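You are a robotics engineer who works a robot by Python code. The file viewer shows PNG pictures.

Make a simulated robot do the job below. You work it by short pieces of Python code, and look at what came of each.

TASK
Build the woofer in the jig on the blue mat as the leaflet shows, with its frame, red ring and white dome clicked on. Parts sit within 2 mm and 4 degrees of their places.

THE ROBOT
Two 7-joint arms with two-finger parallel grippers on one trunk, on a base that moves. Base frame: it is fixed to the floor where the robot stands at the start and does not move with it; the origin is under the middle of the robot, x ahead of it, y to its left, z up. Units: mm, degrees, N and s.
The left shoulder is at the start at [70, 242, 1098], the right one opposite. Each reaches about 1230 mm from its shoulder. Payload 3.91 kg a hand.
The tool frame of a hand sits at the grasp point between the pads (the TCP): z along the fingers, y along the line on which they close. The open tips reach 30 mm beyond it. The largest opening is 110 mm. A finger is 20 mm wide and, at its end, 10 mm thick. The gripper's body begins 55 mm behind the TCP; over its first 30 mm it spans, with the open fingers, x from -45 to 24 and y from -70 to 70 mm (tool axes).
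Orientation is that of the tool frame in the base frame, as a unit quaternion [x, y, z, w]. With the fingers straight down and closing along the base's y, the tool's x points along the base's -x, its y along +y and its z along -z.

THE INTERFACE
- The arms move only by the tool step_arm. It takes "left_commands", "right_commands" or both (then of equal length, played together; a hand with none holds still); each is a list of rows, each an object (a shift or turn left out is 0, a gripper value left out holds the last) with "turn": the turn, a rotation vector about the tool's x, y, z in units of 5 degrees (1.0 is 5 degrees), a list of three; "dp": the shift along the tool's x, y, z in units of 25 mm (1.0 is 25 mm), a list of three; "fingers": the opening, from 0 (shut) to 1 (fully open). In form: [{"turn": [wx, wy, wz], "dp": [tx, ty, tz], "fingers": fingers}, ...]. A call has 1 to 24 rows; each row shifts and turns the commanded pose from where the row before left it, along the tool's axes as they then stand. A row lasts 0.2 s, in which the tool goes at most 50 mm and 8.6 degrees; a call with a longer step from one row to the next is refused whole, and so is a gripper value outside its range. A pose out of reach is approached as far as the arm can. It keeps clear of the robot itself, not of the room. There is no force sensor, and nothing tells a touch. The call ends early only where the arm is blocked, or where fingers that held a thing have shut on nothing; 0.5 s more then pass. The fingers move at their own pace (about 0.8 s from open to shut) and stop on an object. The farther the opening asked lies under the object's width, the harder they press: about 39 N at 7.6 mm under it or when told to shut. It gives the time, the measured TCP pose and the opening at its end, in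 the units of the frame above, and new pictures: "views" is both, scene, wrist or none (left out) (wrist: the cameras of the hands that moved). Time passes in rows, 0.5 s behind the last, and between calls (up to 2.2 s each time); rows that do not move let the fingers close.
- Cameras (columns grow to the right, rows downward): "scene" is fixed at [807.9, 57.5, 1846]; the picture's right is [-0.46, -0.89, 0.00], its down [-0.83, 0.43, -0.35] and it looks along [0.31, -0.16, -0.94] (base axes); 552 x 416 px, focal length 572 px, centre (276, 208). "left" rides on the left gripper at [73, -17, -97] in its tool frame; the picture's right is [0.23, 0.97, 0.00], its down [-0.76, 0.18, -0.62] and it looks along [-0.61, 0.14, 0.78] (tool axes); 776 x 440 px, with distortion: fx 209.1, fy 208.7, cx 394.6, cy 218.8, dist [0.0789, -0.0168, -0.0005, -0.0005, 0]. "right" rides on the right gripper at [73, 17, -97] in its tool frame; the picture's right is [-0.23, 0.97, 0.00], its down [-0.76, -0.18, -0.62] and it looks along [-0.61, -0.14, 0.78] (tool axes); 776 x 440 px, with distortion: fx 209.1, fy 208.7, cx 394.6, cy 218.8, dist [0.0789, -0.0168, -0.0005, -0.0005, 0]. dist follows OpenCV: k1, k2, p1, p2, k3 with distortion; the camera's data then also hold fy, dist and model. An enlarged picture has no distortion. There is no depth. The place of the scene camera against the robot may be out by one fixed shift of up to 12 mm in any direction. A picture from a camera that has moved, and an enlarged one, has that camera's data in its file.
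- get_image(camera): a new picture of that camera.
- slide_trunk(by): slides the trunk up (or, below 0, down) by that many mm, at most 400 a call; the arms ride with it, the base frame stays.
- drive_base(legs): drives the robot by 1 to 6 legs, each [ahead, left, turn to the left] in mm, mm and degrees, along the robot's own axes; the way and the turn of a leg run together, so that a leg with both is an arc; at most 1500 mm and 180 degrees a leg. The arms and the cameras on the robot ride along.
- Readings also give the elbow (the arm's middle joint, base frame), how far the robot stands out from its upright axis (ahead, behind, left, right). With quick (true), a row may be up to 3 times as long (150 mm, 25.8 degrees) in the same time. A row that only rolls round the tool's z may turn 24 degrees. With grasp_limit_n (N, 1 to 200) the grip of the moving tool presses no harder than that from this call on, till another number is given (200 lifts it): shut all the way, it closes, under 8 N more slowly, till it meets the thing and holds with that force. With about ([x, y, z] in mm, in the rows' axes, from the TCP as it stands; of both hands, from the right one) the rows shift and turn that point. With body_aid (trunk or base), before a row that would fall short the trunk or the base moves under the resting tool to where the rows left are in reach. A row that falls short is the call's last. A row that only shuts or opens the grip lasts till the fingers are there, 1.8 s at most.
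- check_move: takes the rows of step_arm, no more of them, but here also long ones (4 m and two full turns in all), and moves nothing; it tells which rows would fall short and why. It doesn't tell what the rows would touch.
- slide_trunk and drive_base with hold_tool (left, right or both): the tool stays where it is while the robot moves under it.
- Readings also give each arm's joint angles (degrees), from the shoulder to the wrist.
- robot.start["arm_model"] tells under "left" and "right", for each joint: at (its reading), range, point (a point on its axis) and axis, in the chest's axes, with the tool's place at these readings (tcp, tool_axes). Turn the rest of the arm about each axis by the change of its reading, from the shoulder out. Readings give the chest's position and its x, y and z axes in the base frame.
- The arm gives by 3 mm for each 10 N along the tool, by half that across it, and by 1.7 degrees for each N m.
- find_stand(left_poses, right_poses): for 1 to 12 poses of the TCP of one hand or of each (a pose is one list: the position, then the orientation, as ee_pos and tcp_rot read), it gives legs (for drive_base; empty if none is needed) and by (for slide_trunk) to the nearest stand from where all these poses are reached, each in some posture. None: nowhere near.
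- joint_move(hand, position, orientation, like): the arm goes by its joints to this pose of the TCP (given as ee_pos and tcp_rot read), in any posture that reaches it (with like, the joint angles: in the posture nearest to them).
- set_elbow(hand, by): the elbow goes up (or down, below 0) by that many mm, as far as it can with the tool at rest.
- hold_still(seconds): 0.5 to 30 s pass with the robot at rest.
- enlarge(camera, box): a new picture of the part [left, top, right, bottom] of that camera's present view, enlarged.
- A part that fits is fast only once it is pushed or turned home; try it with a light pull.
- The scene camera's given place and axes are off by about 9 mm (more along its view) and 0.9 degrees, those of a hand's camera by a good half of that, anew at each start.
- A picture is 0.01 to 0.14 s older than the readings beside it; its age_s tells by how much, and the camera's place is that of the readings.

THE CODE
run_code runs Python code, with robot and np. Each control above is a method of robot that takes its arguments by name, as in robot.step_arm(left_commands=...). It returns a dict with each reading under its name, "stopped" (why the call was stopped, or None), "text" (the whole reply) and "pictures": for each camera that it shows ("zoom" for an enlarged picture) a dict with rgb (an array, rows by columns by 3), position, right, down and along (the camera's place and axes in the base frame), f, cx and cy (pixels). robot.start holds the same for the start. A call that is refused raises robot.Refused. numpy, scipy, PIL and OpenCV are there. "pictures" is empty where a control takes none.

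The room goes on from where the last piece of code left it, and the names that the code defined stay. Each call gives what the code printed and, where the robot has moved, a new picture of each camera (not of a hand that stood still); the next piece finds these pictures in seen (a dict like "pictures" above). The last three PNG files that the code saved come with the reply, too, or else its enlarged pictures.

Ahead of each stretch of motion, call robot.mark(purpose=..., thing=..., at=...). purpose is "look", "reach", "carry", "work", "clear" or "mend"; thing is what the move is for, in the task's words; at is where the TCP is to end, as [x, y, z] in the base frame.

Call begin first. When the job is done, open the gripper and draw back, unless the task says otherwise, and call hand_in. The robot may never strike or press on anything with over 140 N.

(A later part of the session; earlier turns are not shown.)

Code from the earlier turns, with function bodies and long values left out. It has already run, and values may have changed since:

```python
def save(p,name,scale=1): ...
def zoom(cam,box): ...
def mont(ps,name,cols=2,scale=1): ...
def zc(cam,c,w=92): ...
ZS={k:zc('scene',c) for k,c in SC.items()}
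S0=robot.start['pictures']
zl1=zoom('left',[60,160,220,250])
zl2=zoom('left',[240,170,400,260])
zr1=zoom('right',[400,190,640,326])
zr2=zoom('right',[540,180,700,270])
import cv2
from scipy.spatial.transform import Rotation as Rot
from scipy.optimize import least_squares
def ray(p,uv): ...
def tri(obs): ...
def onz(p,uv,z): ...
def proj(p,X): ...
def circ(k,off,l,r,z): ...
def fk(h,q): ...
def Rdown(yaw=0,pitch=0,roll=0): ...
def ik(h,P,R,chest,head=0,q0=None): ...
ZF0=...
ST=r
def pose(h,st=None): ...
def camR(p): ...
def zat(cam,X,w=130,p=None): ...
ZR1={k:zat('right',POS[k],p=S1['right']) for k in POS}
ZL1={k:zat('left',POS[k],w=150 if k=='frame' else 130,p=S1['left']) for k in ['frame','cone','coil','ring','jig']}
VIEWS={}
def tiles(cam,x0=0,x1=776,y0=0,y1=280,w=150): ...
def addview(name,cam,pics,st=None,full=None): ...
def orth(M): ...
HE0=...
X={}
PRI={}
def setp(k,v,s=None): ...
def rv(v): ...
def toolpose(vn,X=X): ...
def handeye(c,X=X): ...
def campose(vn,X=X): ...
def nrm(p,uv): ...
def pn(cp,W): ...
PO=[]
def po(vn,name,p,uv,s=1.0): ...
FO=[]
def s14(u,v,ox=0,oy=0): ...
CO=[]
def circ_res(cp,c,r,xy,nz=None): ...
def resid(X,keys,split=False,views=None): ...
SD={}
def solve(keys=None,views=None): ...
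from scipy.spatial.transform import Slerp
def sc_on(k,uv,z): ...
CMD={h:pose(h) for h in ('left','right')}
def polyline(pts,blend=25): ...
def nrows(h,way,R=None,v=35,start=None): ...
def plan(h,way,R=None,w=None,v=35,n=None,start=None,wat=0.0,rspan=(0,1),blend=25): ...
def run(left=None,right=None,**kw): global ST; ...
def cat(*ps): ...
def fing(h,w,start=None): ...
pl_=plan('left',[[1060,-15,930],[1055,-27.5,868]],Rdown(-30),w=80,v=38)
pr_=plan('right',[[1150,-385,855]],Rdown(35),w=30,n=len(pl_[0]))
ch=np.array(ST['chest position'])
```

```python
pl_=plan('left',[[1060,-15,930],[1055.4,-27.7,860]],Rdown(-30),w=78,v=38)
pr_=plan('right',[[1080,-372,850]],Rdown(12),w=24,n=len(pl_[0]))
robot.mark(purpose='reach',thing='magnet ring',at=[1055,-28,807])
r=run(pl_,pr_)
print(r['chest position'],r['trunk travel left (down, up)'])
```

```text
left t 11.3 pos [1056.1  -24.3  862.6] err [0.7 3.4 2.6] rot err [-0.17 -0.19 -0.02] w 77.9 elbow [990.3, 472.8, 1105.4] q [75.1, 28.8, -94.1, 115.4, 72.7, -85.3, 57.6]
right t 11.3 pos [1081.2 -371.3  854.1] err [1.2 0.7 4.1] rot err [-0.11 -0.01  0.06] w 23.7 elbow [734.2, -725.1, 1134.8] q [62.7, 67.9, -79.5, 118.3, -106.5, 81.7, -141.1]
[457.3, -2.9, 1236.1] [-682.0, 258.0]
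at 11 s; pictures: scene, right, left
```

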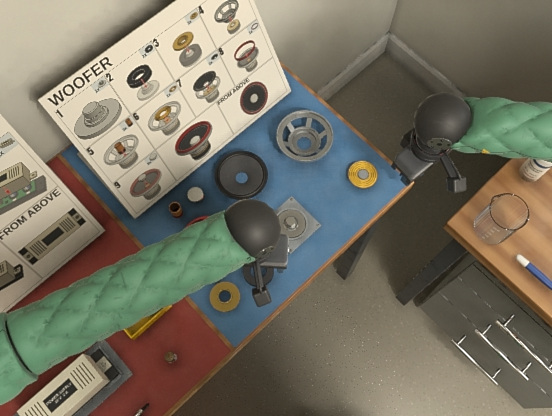

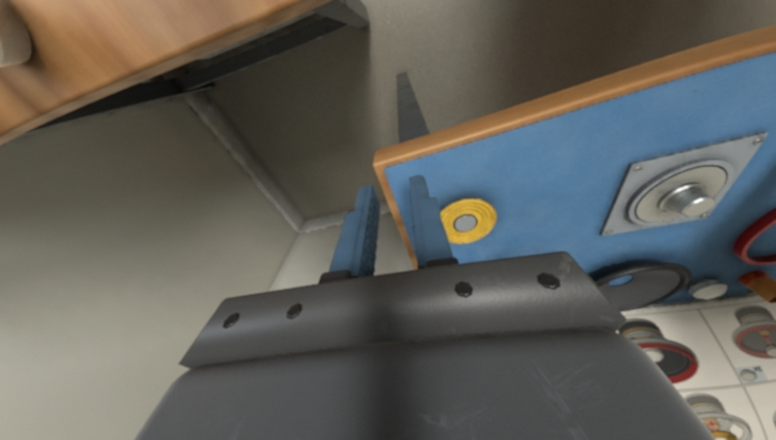

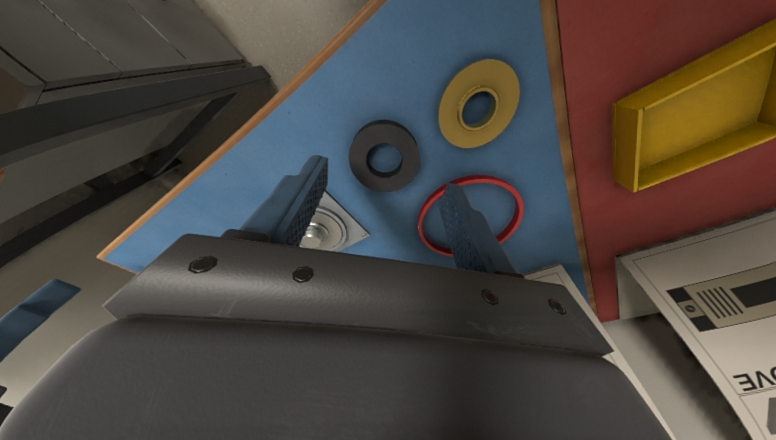

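```python
def settle(t=0.5,hands=('left','right')):
    global ST
    r=robot.hold_still(seconds=t);ST={**ST,**r}
    for h in hands:
        P,R=pose(h);print('settled',h,'t',r['clock'],P,'err',P-CMD[h][0],np.degrees(Rot.from_matrix(R@CMD[h][1].T).as_rotvec()),'w',ST[h+'_width'])
def tcp_from_cam(h,p):
    t,Rc=HE0[h];R=camR(p)@Rc.T;return np.array(p['position'])-R@t,R
for h in ('left','right'): print(h,tcp_from_cam(h,seen[h])[0])
settle()
F2={h:robot.get_image(camera=h)['pictures'][h] for h in ('left','right')}
for h in ('left','right'): print(h,tcp_from_cam(h,F2[h])[0])
def zpx(cam,c,w=130):
    W,H=(552,416) if cam=='scene' else (776,440)
    h=w*H/W;c=np.clip(c,[w/2,h/2],[W-w/2,H-h/2])
    return zoom(cam,[float(c[0]-w/2),float(c[1]-h/2),float(c[0]+w/2),float(c[1]+h/2)])
L2=[zpx('left',(385,160),160),zpx('left',(480,103),170),zpx('left',(335,220)),zpx('left',(472,215),160),zpx('left',(130,255))]
R2=[zpx('right',(685,185),190),zpx('right',(440,210),150),zpx('right',(690,280),170),zpx('right',(690,195))]
addview('l2','left',L2,ST,F2['left']);addview('r2','right',R2,ST,F2['right'])
mont(L2,'a.png');mont(R2,'b.png')
```

```text
left [1056.75  -24.04  862.96]
right [1080.8  -369.05  854.49]
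settled left t 11.8 [1056.1  -24.4  862.4] err [0.7 3.3 2.4] [-0.17 -0.19 -0.02] w 77.9
settled right t 11.8 [1081.2 -371.4  853.9] err [1.2 0.6 3.9] [-0.11 -0.01  0.06] w 23.7
left [1056.72  -24.22  862.73]
right [1080.86 -369.15  854.36]
at 12 s; pictures: scene, a.png, b.png
```

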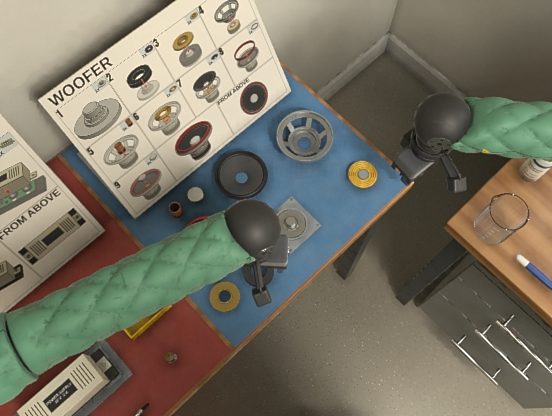

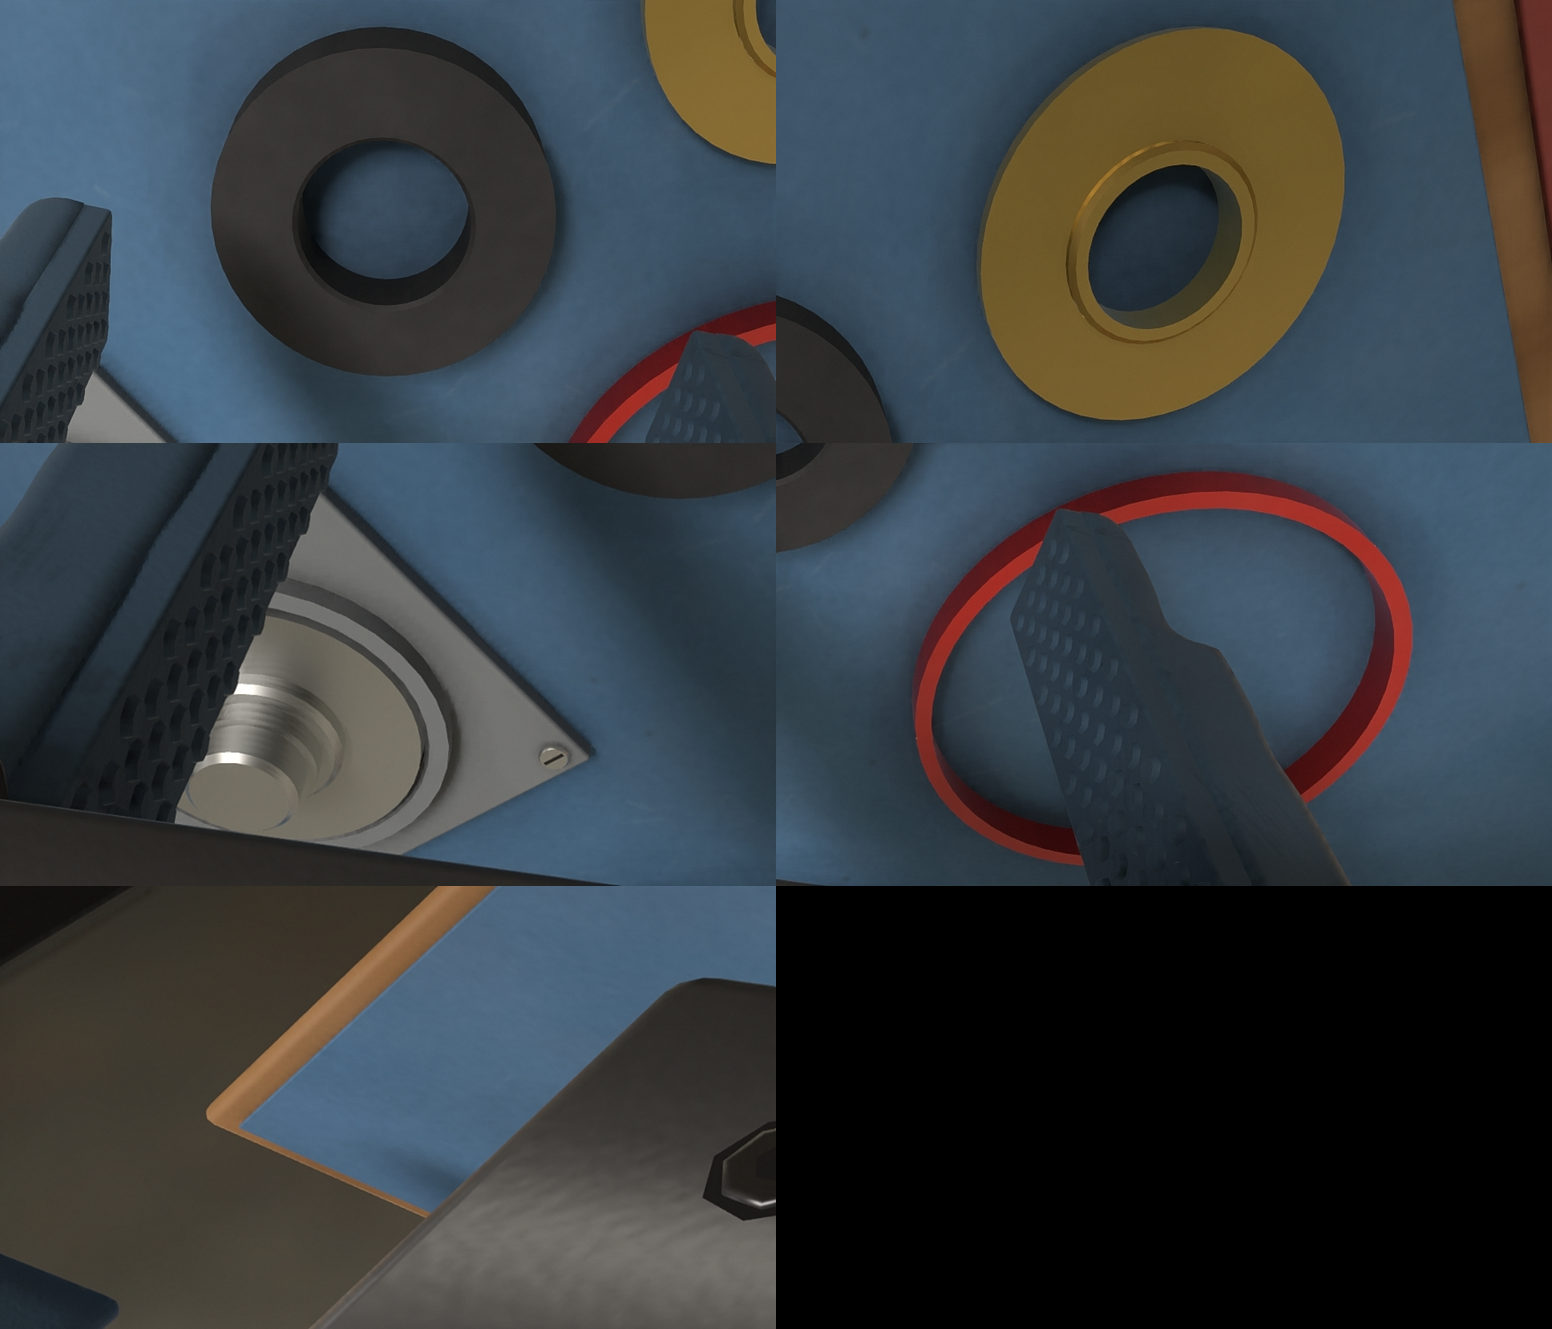

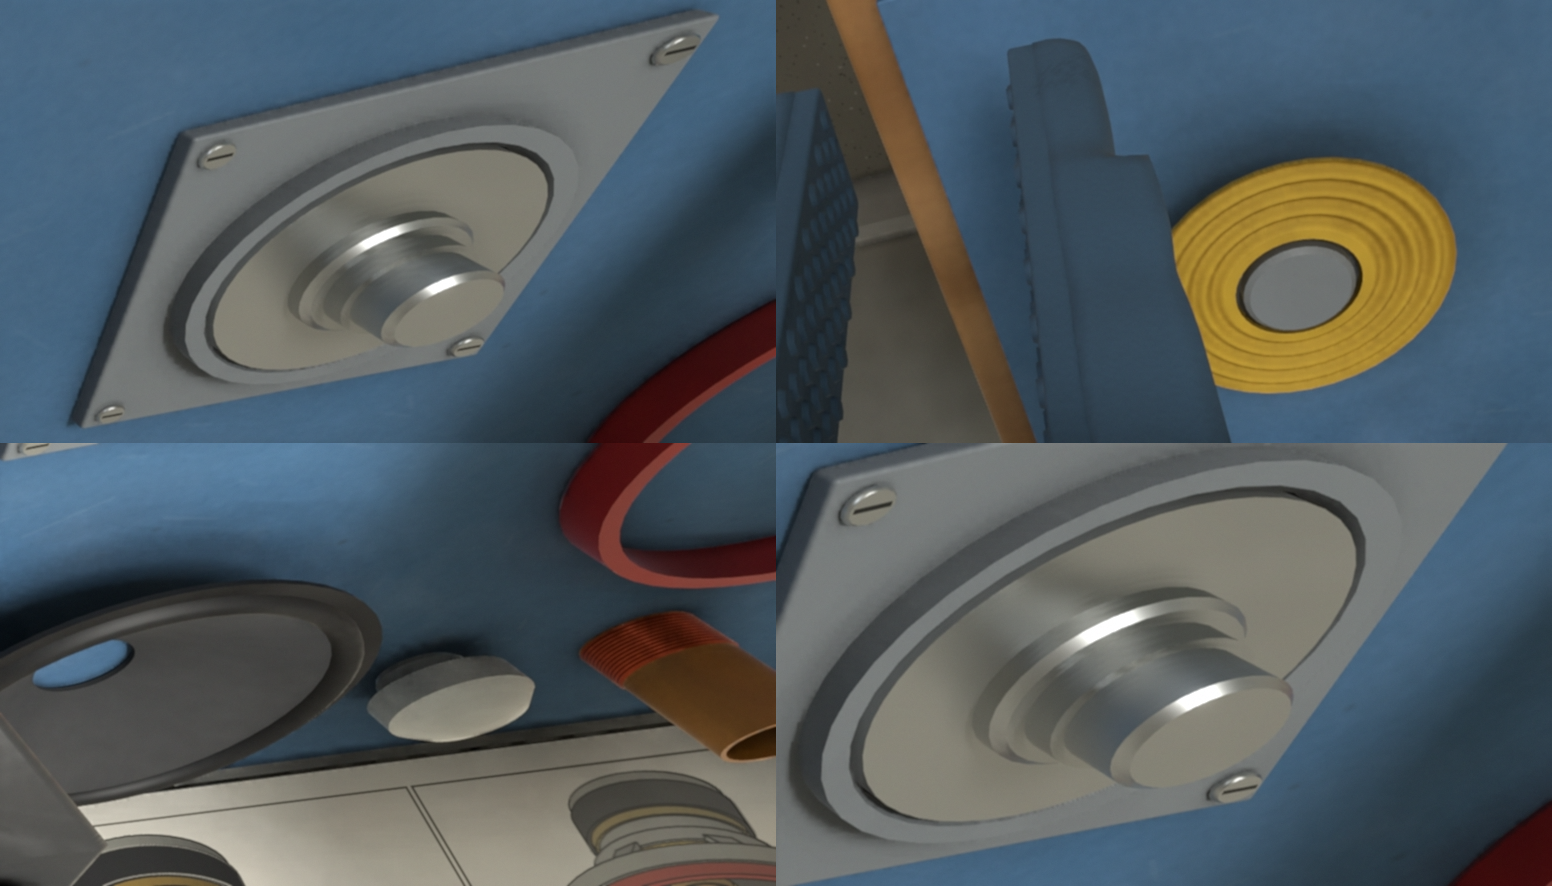

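```python
def vprior(vn,s=1.2,a=.13):
    v=VIEWS[vn]
    if v.get('full') is not None and not v.get('avg'):
        P2,R2_=tcp_from_cam(v['cam'],v['full']);v['Praw']=v['P'].copy();v['P']=(v['P']+P2)/2;v['R']=orth(v['R']+R2_);v['avg']=True
    setp('v_'+vn,np.zeros(6),[s,s,s,a,a,a])
for vn in ('l1','r1','l2','r2'): vprior(vn)
for vn in ('l0','r0'): vprior(vn,2,.18)
PRI['he_left']=(np.zeros(6),np.array([3,3,3,.6,.6,.6]));PRI['he_right']=PRI['he_left']
po('l2','sFL',L2[2],(553,317));po('l2','mc',L2[4],(240,240),2)
for n,uv in dict(sNR=(219,157),sNL=(680,51),sFL=(468,348),sFR=(112,415)).items(): po('r2',n,R2[0],uv)
po('l2','pla',L2[1],(389,249),4);po('r2','spi',R2[1],(523,286),3)
print(solve())
for k in X: print(k,X[k],SD[k])
for n,r_ in resid(X,list(X),True):
    if np.abs(r_).max()>1.5: print(n,r_)
from scipy.ndimage import map_coordinates,gaussian_filter,gaussian_filter1d
def cpts(c,r,n=72,nz=None):
    a=np.arange(n)*2*np.pi/n;nz=np.array([0,0,1.]) if nz is None else nz
    ex=np.cross([0,1,0],nz);ex/=np.linalg.norm(ex);ey=np.cross(nz,ex)
    e=np.outer(np.cos(a),ex)+np.outer(np.sin(a),ey);return c+r*e,e
def topix(p,xy): return xy*p['f']+np.array([p['cx'],p['cy']])
def draw(vn,i,circs,sc=2,cp=None):
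    p=VIEWS[vn]['pics'][i];cp=cp or campose(vn)
    im=cv2.resize(p['rgb'],None,fx=sc,fy=sc,interpolation=cv2.INTER_CUBIC)
    cols=[(255,0,0),(0,255,0),(255,255,0),(0,255,255),(255,0,255),(255,255,255),(255,128,0),(0,0,255)]
    for j,cc in enumerate(circs):
        Q,_=cpts(np.array(cc[0],float),cc[1],90,cc[2] if len(cc)>2 else None)
        for u in topix(p,pn(cp,Q))*sc-0.5:
            if np.abs(u).max()<1e4: cv2.circle(im,(int(round(u[0])),int(round(u[1]))),1,cols[j%8],-1)
    return {'rgb':im}
def C(pt,cn): r,z=X['c_'+pt+'_'+cn];return (np.r_[X['xy_'+pt],z],r)
def part(pt,xy,**cs):
    if xy is not None: setp('xy_'+pt,xy,10)
    for k,v in cs.items(): setp('c_'+pt+'_'+k,v,[3,6])
def allc(pt): return [C(pt,k.split('_')[2]) for k in X if k.startswith('c_'+pt+'_')]
jc=np.mean([X['p_'+n] for n in ('sNR','sNL','sFL','sFR')],0);print(jc)
```

```text
0.4255625754516586
he_left [-2.36  3.01  0.84 -1.09 -0.31  0.19] [0.64 0.54 0.92 0.16 0.2  0.12]
he_right [ 4.75  1.27  0.09  0.16 -0.67 -0.44] [0.68 0.58 0.93 0.17 0.2  0.12]
he_scene [ 2.32  1.61 -9.31  0.39  0.5   0.35] [5.79 5.81 3.8  0.3  0.33 0.16]
p_sFR [1157.99 -150.83  784.32] [1.18 0.96 1.54]
p_coneh [1244.96  -83.85  781.81] [1.35 1.15 1.97]
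p_sFL [1137.28  -79.87  784.17] [1.16 0.97 1.54]
p_sNL [1066.36 -100.41  784.1 ] [1.11 0.95 1.52]
p_pla [1041.96   48.95  788.7 ] [1.24 1.04 2.06]
p_frameh [1254.39 -230.93  782.91] [1.43 1.21 2.1 ]
p_coilt [1235.67   61.18  810.86] [1.37 1.13 2.02]
p_spi [1136.41 -300.46  792.51] [1.24 0.96 1.75]
p_sNR [1087.07 -171.63  784.17] [1.08 0.93 1.46]
p_mc [1084.06 -380.33  777.57] [1.24 1.24 2.04]
v_l0 [ 0.17 -0.36  0.45 -0.04 -0.02 -0.01] [1.69 1.58 1.73 0.14 0.16 0.13]
v_r0 [ 0.72 -0.4   0.88  0.   -0.09 -0.04] [1.76 1.57 1.74 0.16 0.16 0.15]
v_l1 [ 0.31 -0.21  0.27 -0.03 -0.02 -0.  ] [1.09 1.07 1.13 0.11 0.12 0.11]
v_r1 [-0.29  0.05  0.34  0.03  0.03 -0.02] [1.06 1.01 1.02 0.11 0.12 0.1 ]
fing [ 9.88  0.65 29.76] [0.11 0.35 0.39]
v_l2 [-0.37  0.33 -1.32  0.03  0.02  0.07] [0.89 0.9  1.   0.12 0.13 0.11]
v_r2 [-0.02  0.07  0.27  0.01 -0.03 -0.01] [0.91 0.93 0.93 0.12 0.13 0.11]
('F', 'left', -1, 1) [0.01 1.7 ]
('pri', 'he_left') [-0.79  1.    0.28 -1.82 -0.52  0.31]
('pri', 'he_right') [ 1.58  0.42  0.03  0.27 -1.12 -0.74]
[1112.18 -125.69  784.19]
at 12 s; pictures: none, as the robot has not moved
```

```python
part('jig',jc[:2],ro=[33.2,787],ri=[29,787])
part('yoke',jc[:2],o=[28.2,788],pt=[8.3,808])
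part('magnet',sc_on('magnet',s14(1170,295,773),790)[:2],to=[29.5,790],bo=[29.5,778],ti=[15.6,790],bi=[15,779])
part('plate',X['p_pla'][:2],to=[28.2,785.5],hi=[11.9,788.7],hb=[11.9,778])
part('ring',sc_on('ring',s14(1161,872,773,582),788)[:2],to=[53.4,788],ti=[49.6,788],bo=[53.4,778],bi=[49.6,778])
part('spider',X['p_spi'][:2],o=[29.2,792])
part('cone',X['p_coneh'][:2],o=[53,796],h=[11.8,780])
part('frame',X['p_frameh'][:2],to=[57,812],h=[15,781],li=[45,806])
part('coil',X['p_coilt'][:2],to=[11,810.8])
part('dome',sc_on('coil',s14(556,167),788)[:2],o=[15.4,788])
def ov(vn,i,pts,sc=1): return draw(vn,i,sum([allc(p) for p in pts],[]),sc)
mont([ov('l2',0,['magnet']),ov('l2',1,['plate']),ov('l2',2,['jig','yoke']),ov('l2',3,['ring']),ov('r2',0,['jig','yoke']),ov('r2',2,['cone','dome','coil','ring']),ov('l1',0,['frame']),ov('l1',1,['cone','dome'])],'a.png')
```

```text
Traceback (most recent call last):
  File "code18", line 3, in <module>
    part('yoke',jc[:2],o=[28.2,788],pt=[8.3,808])
    ~~~~^^^^^^^^^^^^^^^^^^^^^^^^^^^^^^^^^^^^^^^^^
TypeError: part() got multiple values for argument 'pt'
at 12 s; pictures: none, as the robot has not moved
```

```python
part('yoke',jc[:2],o=[28.2,788],top=[8.3,808])
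part('magnet',sc_on('magnet',s14(1170,295,773),790)[:2],to=[29.5,790],bo=[29.5,778],ti=[15.6,790],bi=[15,779])
part('plate',X['p_pla'][:2],to=[28.2,785.5],hi=[11.9,788.7],hb=[11.9,778])
part('ring',sc_on('ring',s14(1161,872,773,582),788)[:2],to=[53.4,788],ti=[49.6,788],bo=[53.4,778],bi=[49.6,778])
part('spider',X['p_spi'][:2],o=[29.2,792])
part('cone',X['p_coneh'][:2],o=[53,796],h=[11.8,780])
part('frame',X['p_frameh'][:2],to=[57,812],h=[15,781],li=[45,806])
part('coil',X['p_coilt'][:2],to=[11,810.8])
part('dome',sc_on('coil',s14(556,167),788)[:2],o=[15.4,788])
def ov(vn,i,pts,sc=1): return draw(vn,i,sum([allc(p) for p in pts],[]),sc)
mont([ov('l2',0,['magnet']),ov('l2',1,['plate']),ov('l2',2,['jig','yoke']),ov('l2',3,['ring']),ov('r2',0,['jig','yoke']),ov('r2',2,['cone','dome','coil','ring']),ov('l1',0,['frame']),ov('l1',1,['cone','dome'])],'a.png')
```

```text
at 12 s; pictures: a.png
```

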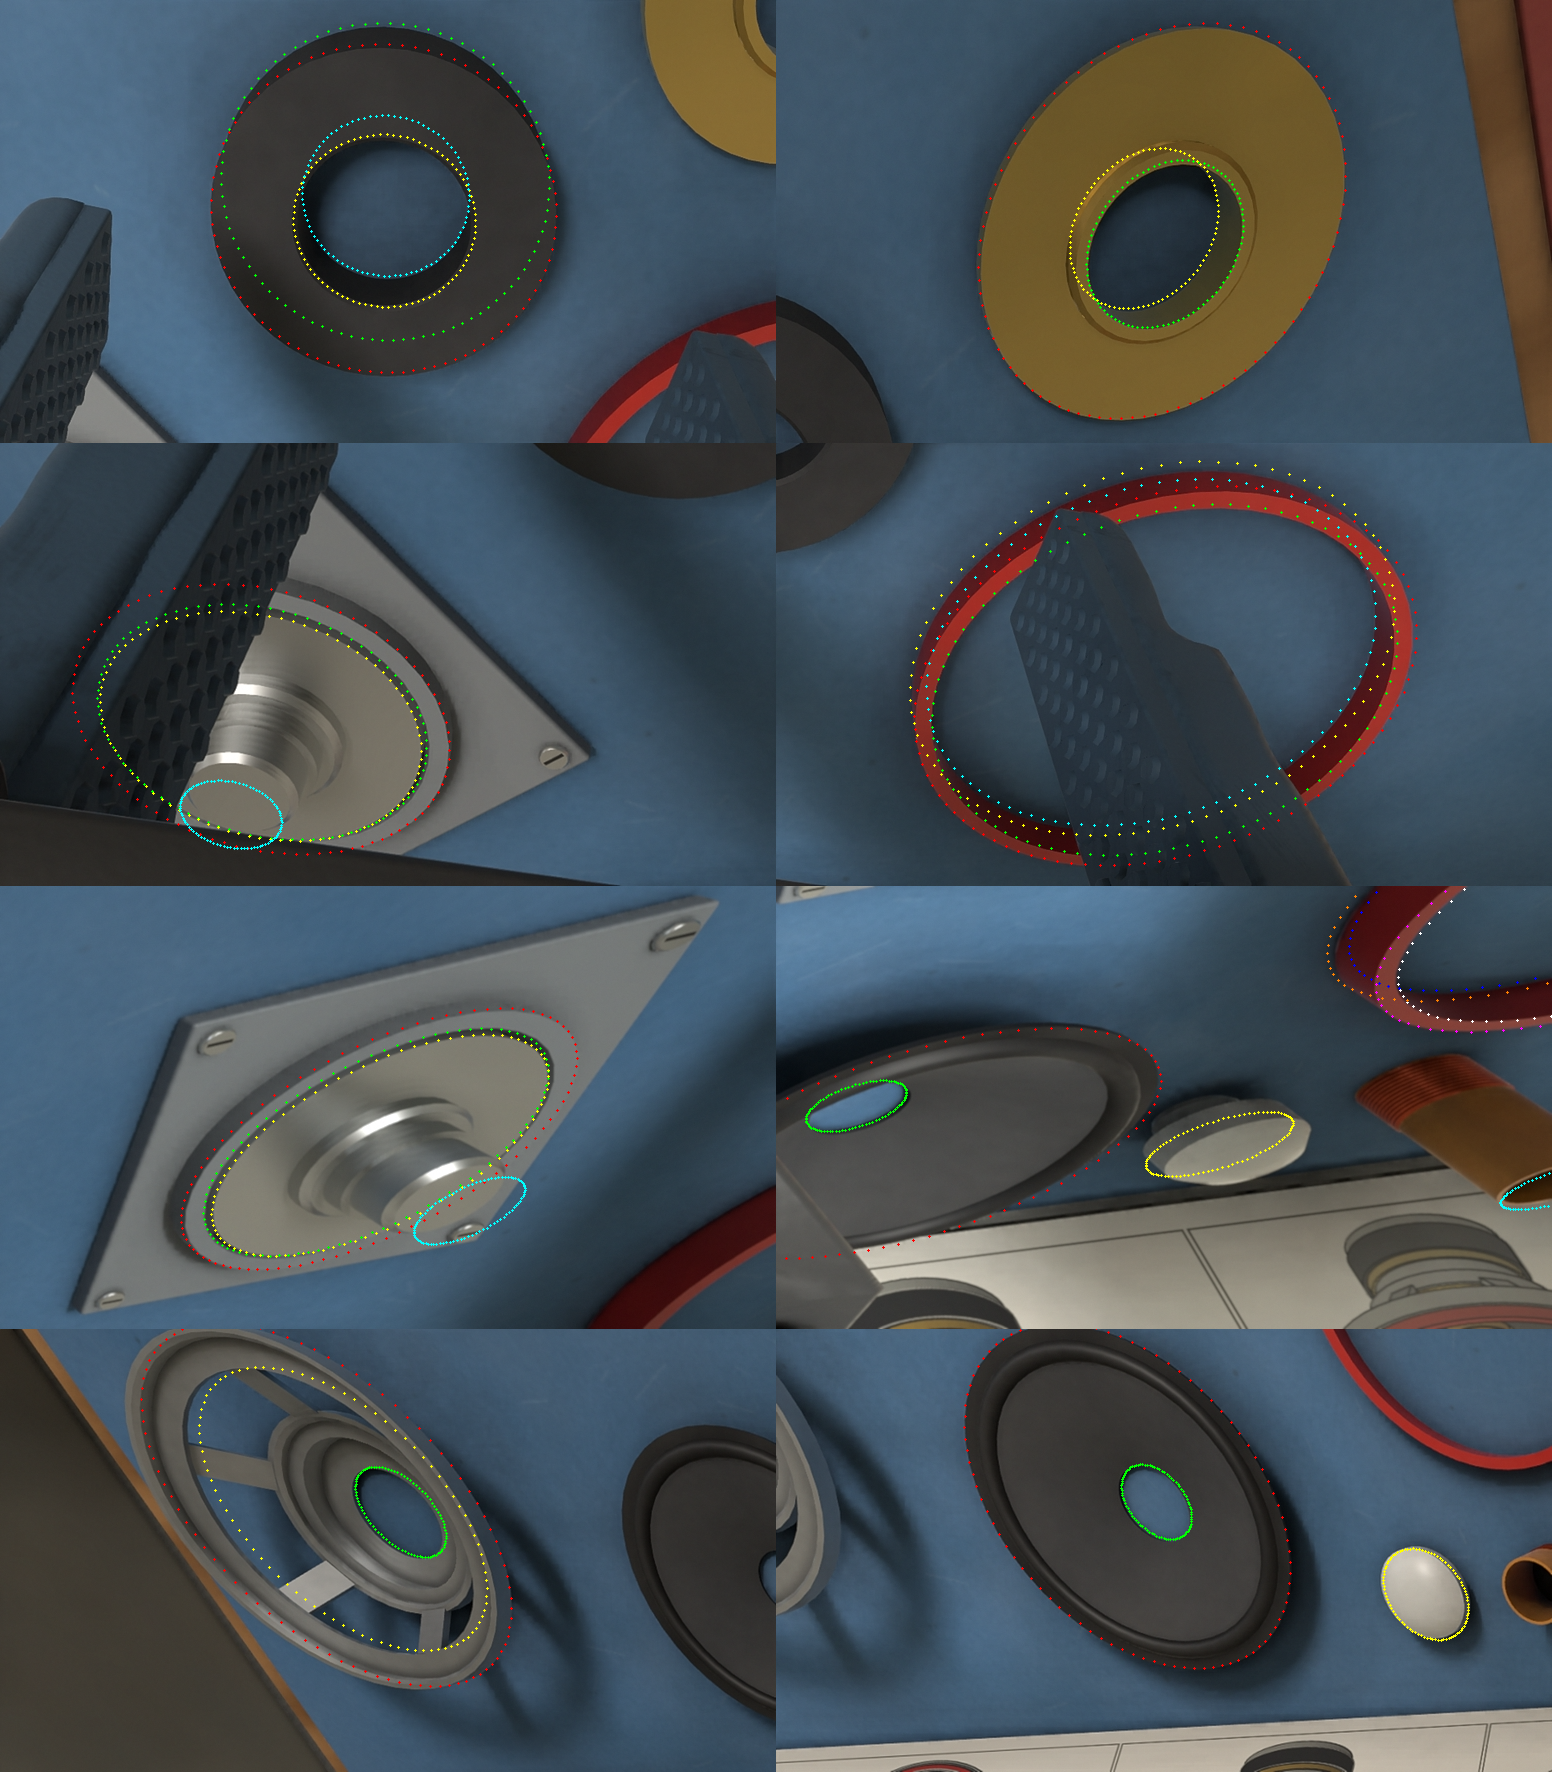

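```python
def boxhit(o,D,lo,hi):
    D=np.where(np.abs(D)<1e-9,1e-9,D);t1=(np.array(lo)-o)/D;t2=(np.array(hi)-o)/D
    tn=np.minimum(t1,t2).max(1);tf=np.maximum(t1,t2).min(1);return (tn<tf)&(tf>0)&(tn<1)
def occl(cp,Q,P,R,w):
    o=R.T@(cp[0]-P);D=(Q-P)@R-o;h=w/2;m=np.zeros(len(Q),bool)
    for lo,hi in [([-12,h-1.5,-60],[12,h+12,31.5]),([-12,-h-12,-60],[12,-h+1.5,31.5]),([-13,h,-60],[13,h+18,12]),([-13,-h-18,-60],[13,-h,12]),([-47,-72,-85],[27,72,-51])]:
        m|=boxhit(o,D,lo,hi)
    return m
def edges(vn,c,r,arc='all',win=5,nz=None,n=48,thr=3.0,cp=None,pol=None,lim=0.25):
    v=VIEWS[vn];cp=cp or campose(vn);Q,e=cpts(c,r,n,nz);nzv=np.array([0,0,1.]) if nz is None else nz
    tc=cp[0]-Q;tc-=np.outer(tc@nzv,nzv);tc/=np.linalg.norm(tc,axis=1)[:,None];s=(tc*e).sum(1)
    ok={'all':s>-2,'near':s>lim,'far':s<-lim}[arc] if isinstance(arc,str) else arc(s,e)
    if v['cam']!='scene': ok=ok&~occl(cp,Q,*toolpose(vn),v['w'])
    for o in v.get('others',[]): ok=ok&~occl(cp,Q,*o)
    ok=ok&(((Q-cp[0])@cp[1])[:,2]>10)
    a=pn(cp,Q);tg=pn(cp,Q+0.01*np.cross(nzv,e))-a;tg/=np.linalg.norm(tg,axis=1)[:,None];nr=np.c_[tg[:,1],-tg[:,0]]
    nr*=np.sign(((pn(cp,Q+0.01*e)-a)*nr).sum(1))[:,None]
    out=[];ts=np.arange(-win-2,win+2.01,0.25)
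    for i in np.where(ok)[0]:
        best=None
        for p in v['pics']:
            u=topix(p,a[i]);H,W=p['rgb'].shape[:2];mg=min(u[0],u[1],W-u[0],H-u[1])
            if mg>win+5 and (best is None or mg>best[0]): best=(mg,p,u)
        if best is None: continue
        _,p,u=best
        if 'g' not in p: p['g']=[gaussian_filter(p['rgb'][...,k].astype(np.float32),0.7) for k in range(3)]
        pts=u+ts[:,None,None]*nr[i]+np.arange(-3,3.1,1)[None,:,None]*tg[i]-0.5
        prof=np.stack([map_coordinates(g,[pts[...,1],pts[...,0]],order=1).mean(1) for g in p['g']],1)
        G=gaussian_filter1d(prof,2,axis=0,order=1)*4
        g=np.linalg.norm(G,axis=1) if pol is None else G@np.array(pol,float)/np.linalg.norm(pol)
        j=8+np.argmax(g[8:-8])
        if g[j]<thr or j in (8,len(g)-9): continue
        t=ts[j]+0.25*0.5*(g[j-1]-g[j+1])/(g[j-1]-2*g[j]+g[j+1]-1e-9)
        out.append(a[i]+t*nr[i]/p['f'])
    return np.array(out).reshape(-1,2)
SPEC=[]
def spec(vns,pt,**cs):
    for vn in vns.split():
        for cn,a in cs.items():
            arc,pol=(a if isinstance(a,tuple) else (a,None));SPEC.append((vn,pt,cn,arc,pol))
def measure(win=5,views=None):
    CO[:]=[c for c in CO if views is not None and c[0] not in views]
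    for vn,pt,cn,arc,pol in SPEC:
        if views is not None and vn not in views: continue
        xy=edges(vn,*C(pt,cn),arc,win,pol=pol)
        if len(xy)>=3: CO.append((vn,pt,cn,xy,1.0/(3425 if VIEWS[vn]['cam']=='scene' else 1150)))
def report(views=None,th=0):
    for n,r_ in resid(X,[],True,views):
        if n[0]!='F' and np.sqrt(np.mean(r_**2))>th: print(n,len(r_),round(float(np.sqrt(np.mean(r_**2))),2),end='; ')
    print()
BL=(-1,0,1);NB=(1,0,-1);DK=(-1,-1,-1);BR=(1,1,1)
part('yoke',None,top=[8.3,804.5]);part('frame',None,to=[57,818],li=[45,811]);part('dome',None,o=[15.4,789.5]);part('ring',None,bo=[53.4,779.5],bi=[49.6,779.5]);part('magnet',None,bo=[29.5,779.5],to=[29.5,791.3],bi=[15,780])
spec('s l2 r1','magnet',to=('far',BL),bo=('near',BL),bi=('far',NB));spec('l2','magnet',to=('near',DK))
spec('s l2','plate',to=('far',BL),hi=('near',NB),hb=('far',NB))
spec('s l2 r1 l1 r2','ring',to=('all',(-1,0,0)),ti=('all',(1,0,0)),bo=('near',BL),bi=('far',NB))
spec('s r1 r2','spider',o=('far',BL))
spec('s r1 l1','cone',o=('all',BL),h=('all',NB))
spec('s r1 l1','frame',to=('far',(-1,-.3,.3)),h=('near',NB),li=('far',NB))
spec('s r1 l1','coil',to=('far',BL))
spec('s r1 l1','dome',o=('far',DK))
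spec('s r1 r2 l2','yoke',o=('near',DK));spec('s r1 r2 l2','jig',ri=('near',BR),ro=('near',DK));spec('s','yoke',o=('far',DK))
for w_ in (7,4,2.5):
    measure(w_);print(solve())
report(th=0.7)
for k in X: print(k,X[k],SD[k])
mont([ov('l2',0,['magnet']),ov('l2',1,['plate']),ov('l2',2,['jig','yoke']),ov('l2',3,['ring']),ov('r2',0,['jig','yoke']),ov('r2',2,['cone','dome','coil','ring']),ov('l1',0,['frame']),ov('l1',1,['cone','dome'])],'a.png')
```

```text
0.533610633642756
0.4637205792887625
0.3273979475462899
('P', 'r1', 'sNL') 2 0.8; ('P', 'l1', 'sFL') 2 0.79; ('P', 'l1', 'coilt') 2 0.73; ('P', 's', 'spi') 2 0.76; ('C', 's', 'plate', 'hb') 18 1.37; ('C', 'l2', 'plate', 'hb') 18 0.92; ('C', 's', 'ring', 'bo') 15 0.89; ('C', 's', 'ring', 'bi') 20 0.77; ('C', 'l1', 'ring', 'bo') 11 0.71; ('C', 'r2', 'ring', 'bo') 10 0.8; 
he_left [-2.63  3.01  0.75 -1.06 -0.2   0.13] [0.48 0.33 0.78 0.1  0.11 0.1 ]
he_right [ 4.85  1.2   0.19  0.13 -0.73 -0.43] [0.51 0.35 0.79 0.1  0.1  0.1 ]
he_scene [ 3.52 -0.68 -8.29  0.48  0.57  0.5 ] [1.87 1.83 1.85 0.09 0.1  0.09]
p_sFR [1158.37 -150.65  784.17] [0.79 0.65 0.93]
p_coneh [1245.32  -83.56  781.15] [0.95 0.8  1.37]
p_sFL [1137.52  -79.81  784.3 ] [0.78 0.63 0.92]
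p_sNL [1066.51 -100.53  784.35] [0.77 0.66 0.94]
p_pla [1041.88   49.01  789.03] [0.99 0.78 1.67]
p_frameh [1255.06 -230.73  782.09] [0.99 0.91 1.42]
p_coilt [1235.84   61.5   810.25] [0.97 0.82 1.27]
p_spi [1136.83 -300.54  792.29] [0.94 0.77 1.19]
p_sNR [1087.27 -171.65  784.23] [0.77 0.64 0.94]
p_mc [1084.22 -380.2   778.25] [0.92 1.05 1.1 ]
v_l0 [ 0.33 -0.3   0.8  -0.07 -0.03 -0.02] [1.65 1.47 1.68 0.13 0.16 0.13]
v_r0 [ 0.49 -0.5   0.81  0.   -0.07 -0.03] [1.7  1.53 1.64 0.16 0.15 0.15]
v_l1 [ 0.78  0.13 -0.3  -0.02  0.01  0.08] [0.92 0.9  0.88 0.09 0.1  0.08]
v_r1 [-0.57 -0.03  0.1  -0.    0.03 -0.01] [0.77 0.73 0.77 0.09 0.1  0.08]
fing [ 9.88  0.64 29.77] [0.1  0.31 0.39]
v_l2 [-0.44  0.44 -0.58 -0.01  0.01  0.06] [0.67 0.64 0.66 0.09 0.1  0.08]
v_r2 [-0.18 -0.26  0.27  0.05 -0.02 -0.05] [0.73 0.74 0.69 0.09 0.1  0.08]
xy_jig [1112.37 -125.62] [0.76 0.61]
c_jig_ro [ 32.96 787.64] [0.09 0.91]
c_jig_ri [ 29.32 787.64] [0.09 0.91]
xy_yoke [1112.34 -125.65] [0.76 0.61]
c_yoke_o [ 28.03 788.18] [0.06 0.91]
c_yoke_top [  8.3 804.5] [3.   5.99]
xy_magnet [1057.48  -27.91] [0.77 0.62]
c_magnet_to [ 29.46 791.25] [0.06 0.91]
c_magnet_bo [ 29.47 779.46] [0.11 0.98]
c_magnet_ti [ 15.6 790. ] [3.   5.99]
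c_magnet_bi [ 14.97 780.08] [0.11 0.95]
xy_plate [1042.18   49.06] [0.81 0.66]
c_plate_to [ 28.02 786.23] [0.08 0.96]
c_plate_hi [ 11.66 789.13] [0.09 1.01]
c_plate_hb [ 12.25 777.95] [0.1  0.99]
xy_ring [1151.35   34.64] [0.82 0.66]
c_ring_to [ 53.15 788.19] [0.09 0.91]
c_ring_ti [ 49.46 788.19] [0.09 0.91]
c_ring_bo [ 52.92 779.8 ] [0.11 0.92]
c_ring_bi [ 49.57 779.11] [0.11 0.94]
xy_spider [1137.73 -300.56] [0.82 0.69]
c_spider_o [ 29.07 791.32] [0.12 0.96]
xy_cone [1245.57  -83.58] [0.83 0.67]
c_cone_o [ 53.07 795.01] [0.09 0.92]
c_cone_h [ 11.71 780.4 ] [0.04 0.93]
xy_frame [1255.39 -230.85] [0.85 0.7 ]
c_frame_to [ 56.53 817.98] [0.17 0.98]
c_frame_h [ 14.7  781.83] [0.14 1.  ]
c_frame_li [ 45.23 809.74] [0.16 0.99]
xy_coil [1236.25   61.56] [0.87 0.72]
c_coil_to [ 10.89 810.26] [0.12 0.95]
xy_dome [1251.25   14.58] [0.86 0.71]
c_dome_o [ 15.06 790.96] [0.14 0.98]
at 12 s; pictures: a.png
```

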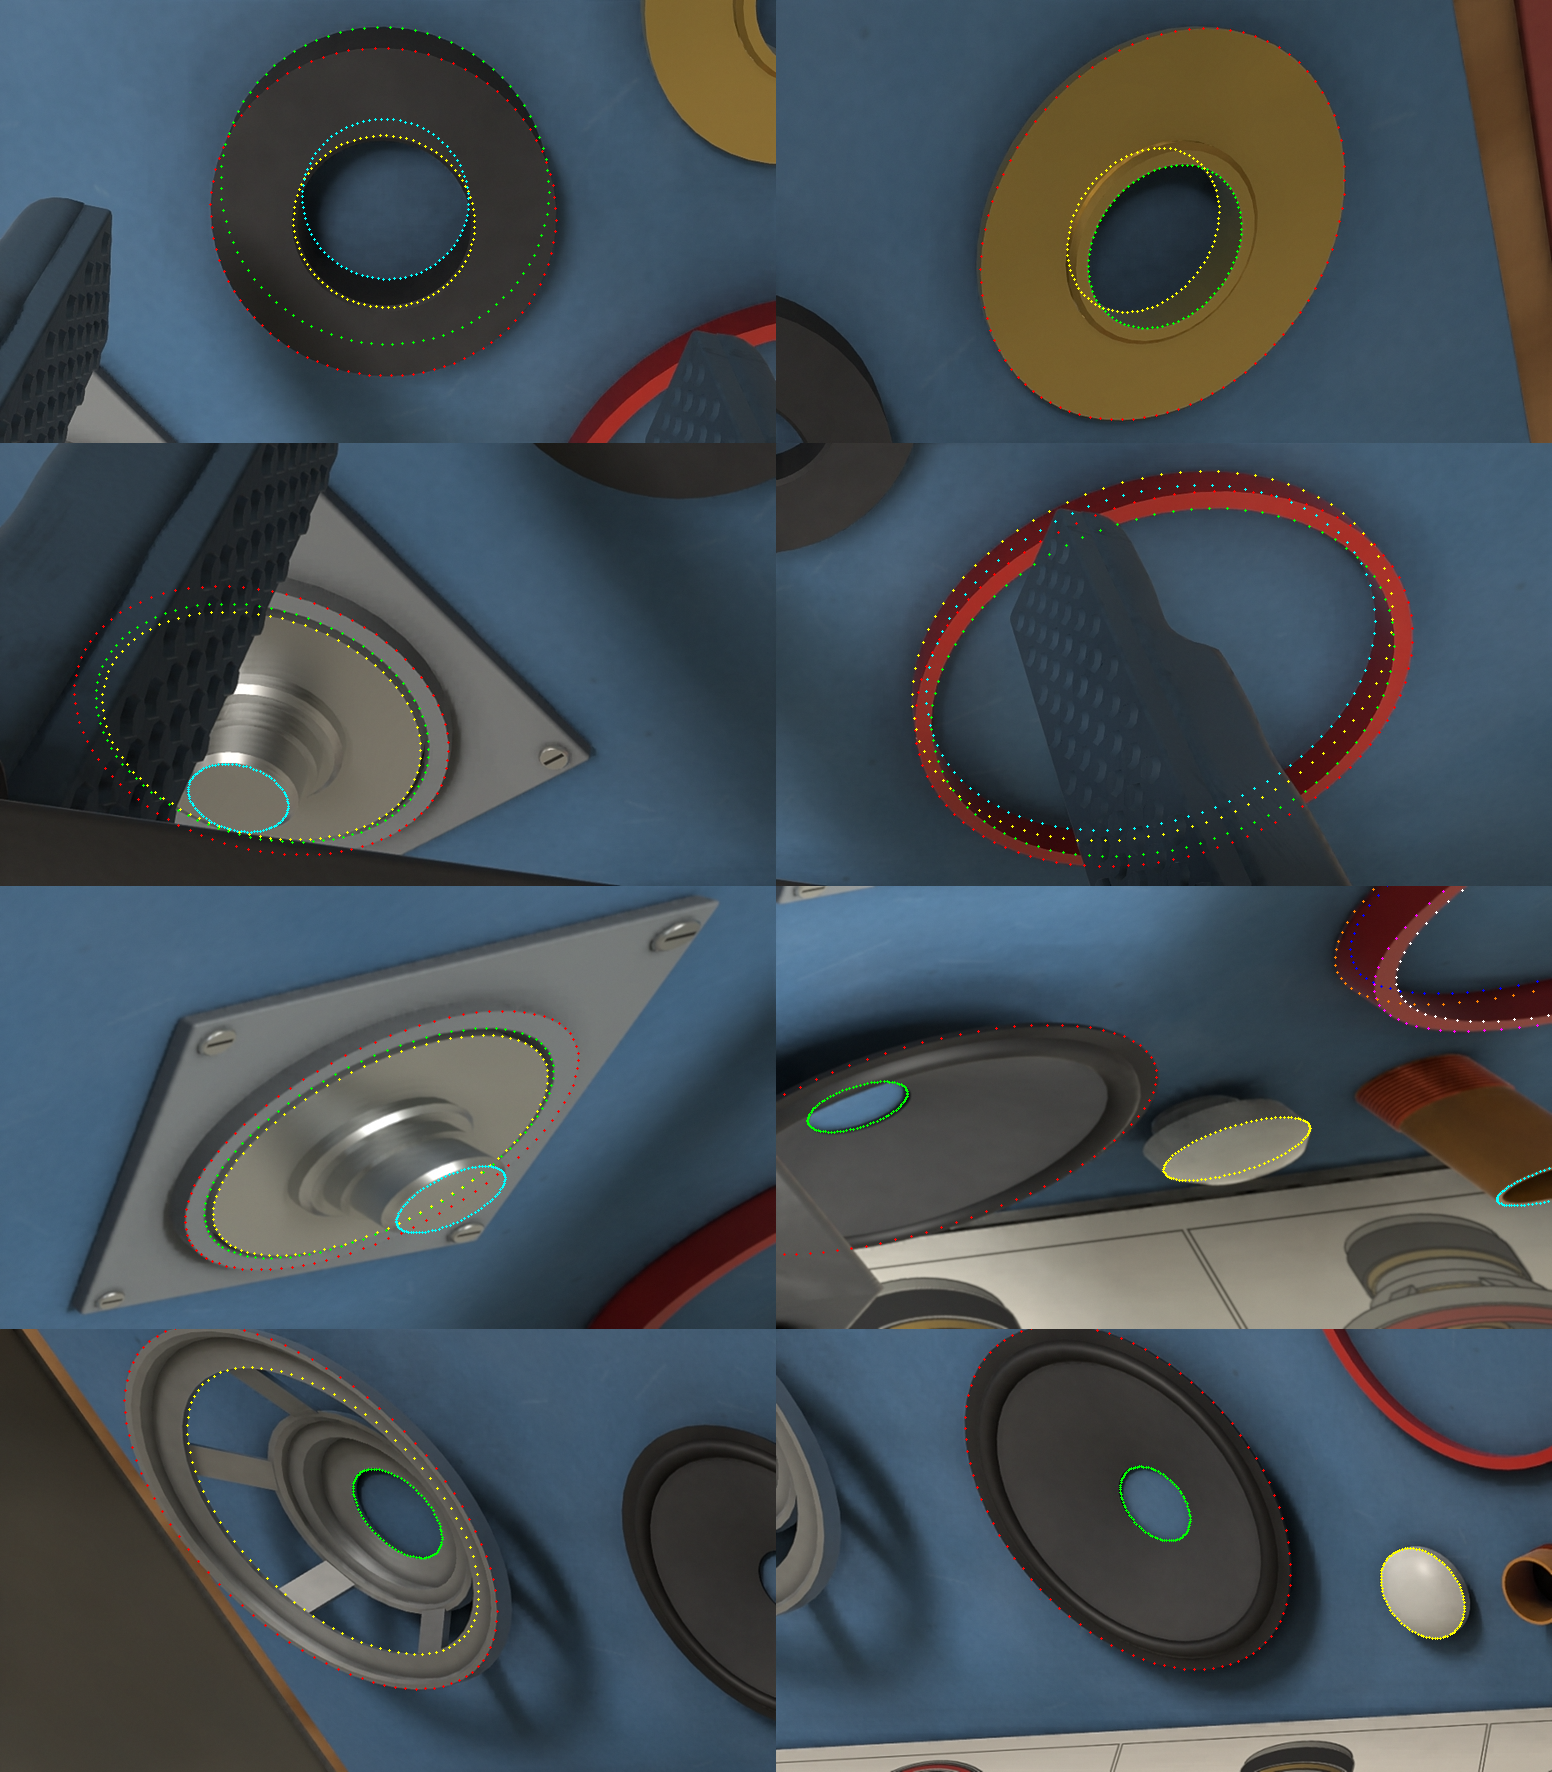

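```python
MAT=779.3
CMD['left']=toolpose('l2');CMD['right']=toolpose('r2');print(CMD['left'][0])
g=np.r_[X['xy_magnet'],MAT+32.5]
robot.mark(purpose='reach',thing='magnet ring',at=g.tolist())
a=plan('left',[g],Rdown(-30),n=4)
r=run(cat(a,([{'dp':[0,0,0]}],a[1]),fing('left',50,a[1])))
def snap(name,cam,cs):
    full=robot.get_image(camera=cam)['pictures'][cam]
    v=addview(name,cam,[zpx(cam,c[:2],c[2] if len(c)>2 else 130) for c in cs],ST,full);vprior(name);return v
v=snap('l3','left',[(385,185,230),(545,130,230),(290,215,170),(520,230,180)])
mont([ov('l3',i,['magnet','plate','ring','jig','yoke']) for i in range(4)],'a.png')
```

```text
[1055.96  -23.87  861.99]
left t 13.5 pos [1057.5  -30.5  812.6] err [ 0.02 -2.59  0.8 ] rot err [ 0.25  0.05 -0.02] w 58.2 elbow [986.0, 461.6, 1081.0] q [72.1, 27.5, -95.8, 112.5, 69.4, -83.3, 56.7]
at 14 s; pictures: scene, left, a.png
```

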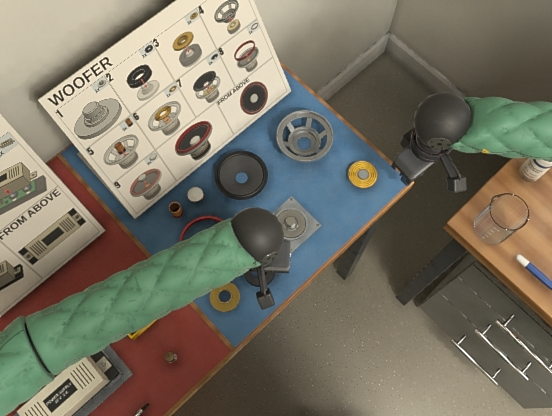

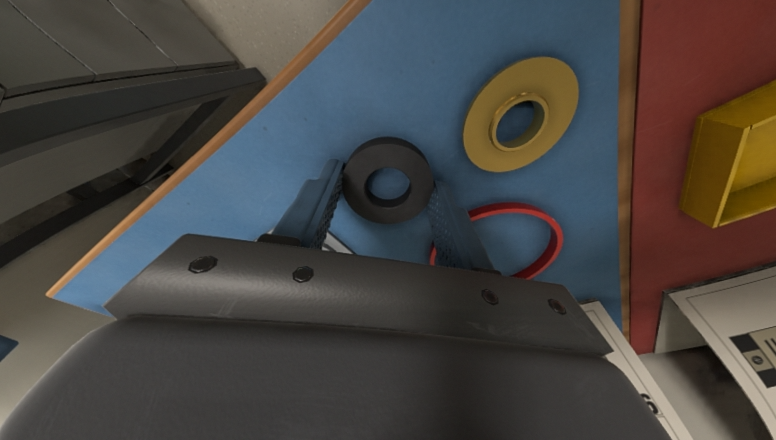

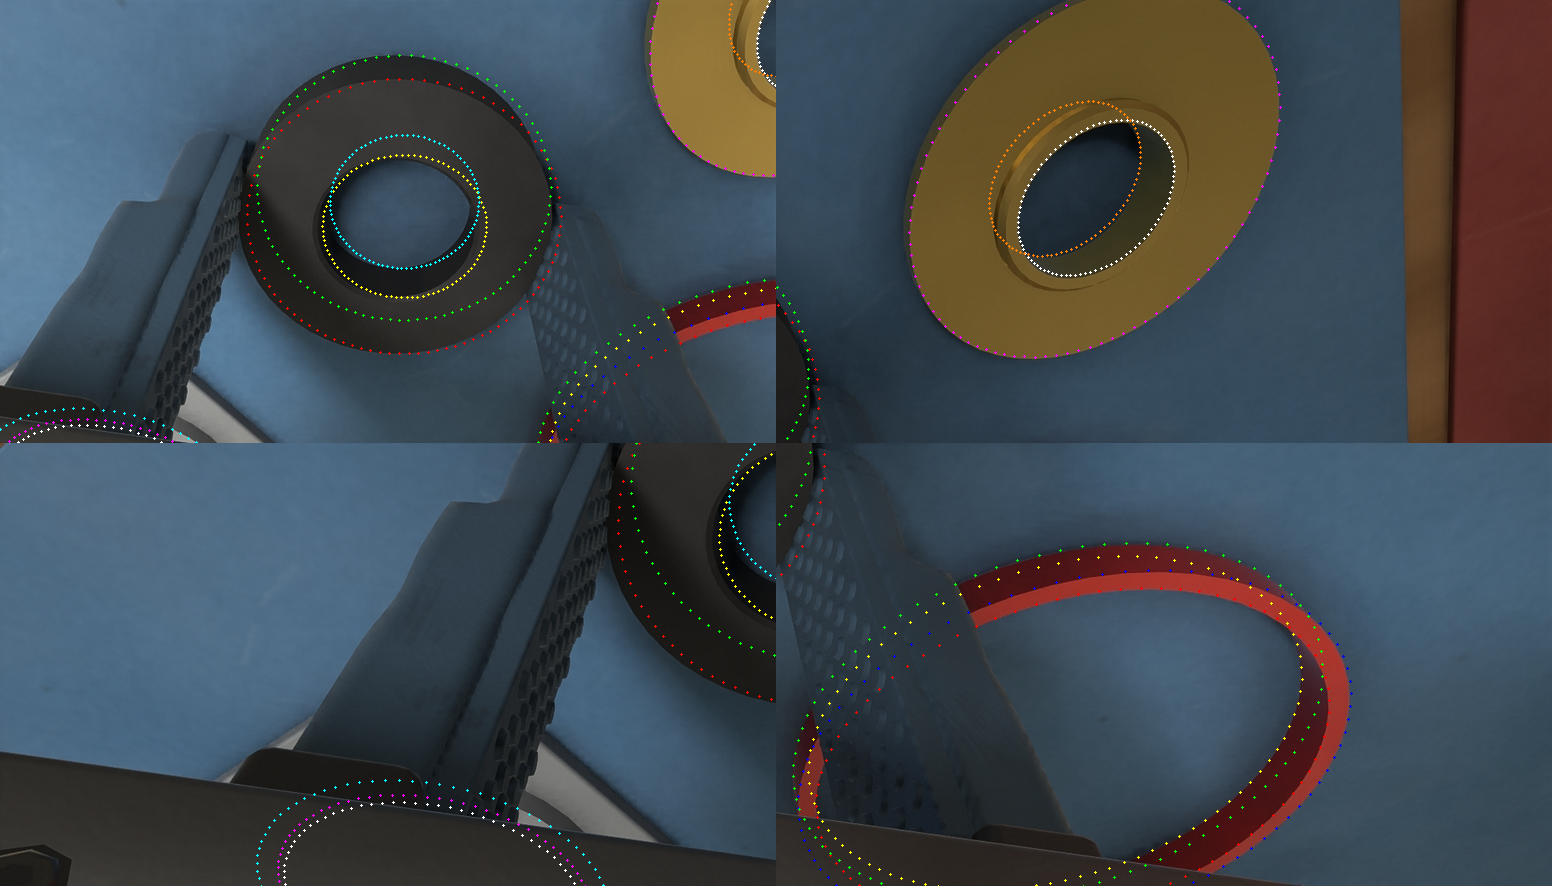

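```python
def locate(vn,wins=(8,4,2.5)):
    for w_ in wins:
        measure(w_,[vn]);solve(['v_'+vn],[vn])
    P,R=toolpose(vn);v=VIEWS[vn]
    print(vn,'tool',P,'vs cmd',P-CMD[v['cam']][0],np.degrees(Rot.from_matrix(R@CMD[v['cam']][1].T).as_rotvec()),'| vs reading',P-v['Praw'],'dv',X['v_'+vn],'sd',SD['v_'+vn]);report([vn],0.8)
    return P,R
def nz_of(a): n=np.array([np.radians(a[0]),np.radians(a[1]),1.]);return n/np.linalg.norm(n)
def fitpart(c0,obs,wins=(10,5,2.5),sig=(5,5,5,3,3),a0=(0,0),quiet=False,n=72):
    # obs: (view, r, dz, arc, polarity); result: origin on the axis and the axis
    x0=np.r_[c0,a0].astype(float);x=x0.copy()
    for w_ in wins:
        nz=nz_of(x[3:]);E=[]
        for vn,r,dz,arc,pol in obs:
            xy=edges(vn,x[:3]+dz*nz,r,arc,w_,nz,n=n,pol=pol)
            if len(xy): E.append((campose(vn),r,dz,xy,3425 if VIEWS[vn]['cam']=='scene' else 1100,vn))
        def f(x):
            nz=nz_of(x[3:]);return np.concatenate([circ_res(cp,x[:3]+dz*nz,r,xy,nz)*k for cp,r,dz,xy,k,_ in E]+[(x-x0)/np.array(sig)])
        s=least_squares(f,x,loss='soft_l1',f_scale=0.7);s=least_squares(f,s.x,loss='cauchy',f_scale=1.0);x=s.x
    nz=nz_of(x[3:])
    if not quiet:
        print('part',x,'sd',np.sqrt(np.diag(np.linalg.pinv(s.jac.T@s.jac))),[(vn,round(float(r),1),len(xy),round(float(np.median(np.abs(circ_res(cp,x[:3]+dz*nz,r,xy,nz)*k))),2)) for cp,r,dz,xy,k,vn in E])
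    return x[:3],nz
def showp(vn,i,c,nz,cs,extra=[],sc=1): return draw(vn,i,[(c+dz*nz,r,nz) for r,dz in cs]+sum([allc(p) for p in extra],[]),sc)
RINGSPEC=dict(to=('all',(-1,0,0)),ti=('all',(1,0,0)));PLATESPEC=dict(to=('far',BL),hi=('near',NB))
spec('l3','ring',**RINGSPEC);spec('l3','plate',**PLATESPEC)
P,R=locate('l3')
MAG=lambda vn:[(vn,29.46,12,'far',BR),(vn,29.46,12,'near',DK),(vn,29.46,0.1,'near',BR),(vn,15,0.8,'far',DK)]
c,nz=fitpart([1056.5,-30,MAT],MAG('l3'))
print('in tool',R.T@(c-P),np.degrees(R.T@nz))
HOLD=R.T@(c-P)
```

```text
l3 tool [1057.45  -29.79  812.72] vs cmd [-0.02 -1.88  0.92] [0.14 0.14 0.03] | vs reading [-0.05  0.71  0.12] dv [-0.34  0.08  0.13 -0.05 -0.04  0.06] sd [0.07 0.06 0.16 0.08 0.05 0.03]

part [1056.56  -29.49  779.46    0.26    0.2 ] sd [0.07 0.04 0.12 0.13 0.15] [('l3', 29.5, 28, 0.19), ('l3', 29.5, 20, 0.1), ('l3', 29.5, 20, 0.15), ('l3', 15.0, 30, 0.23)]
in tool [ 0.81 -0.22 33.26] [  0.06   0.35 -57.29]
at 14 s; pictures: none, as the robot has not moved
```

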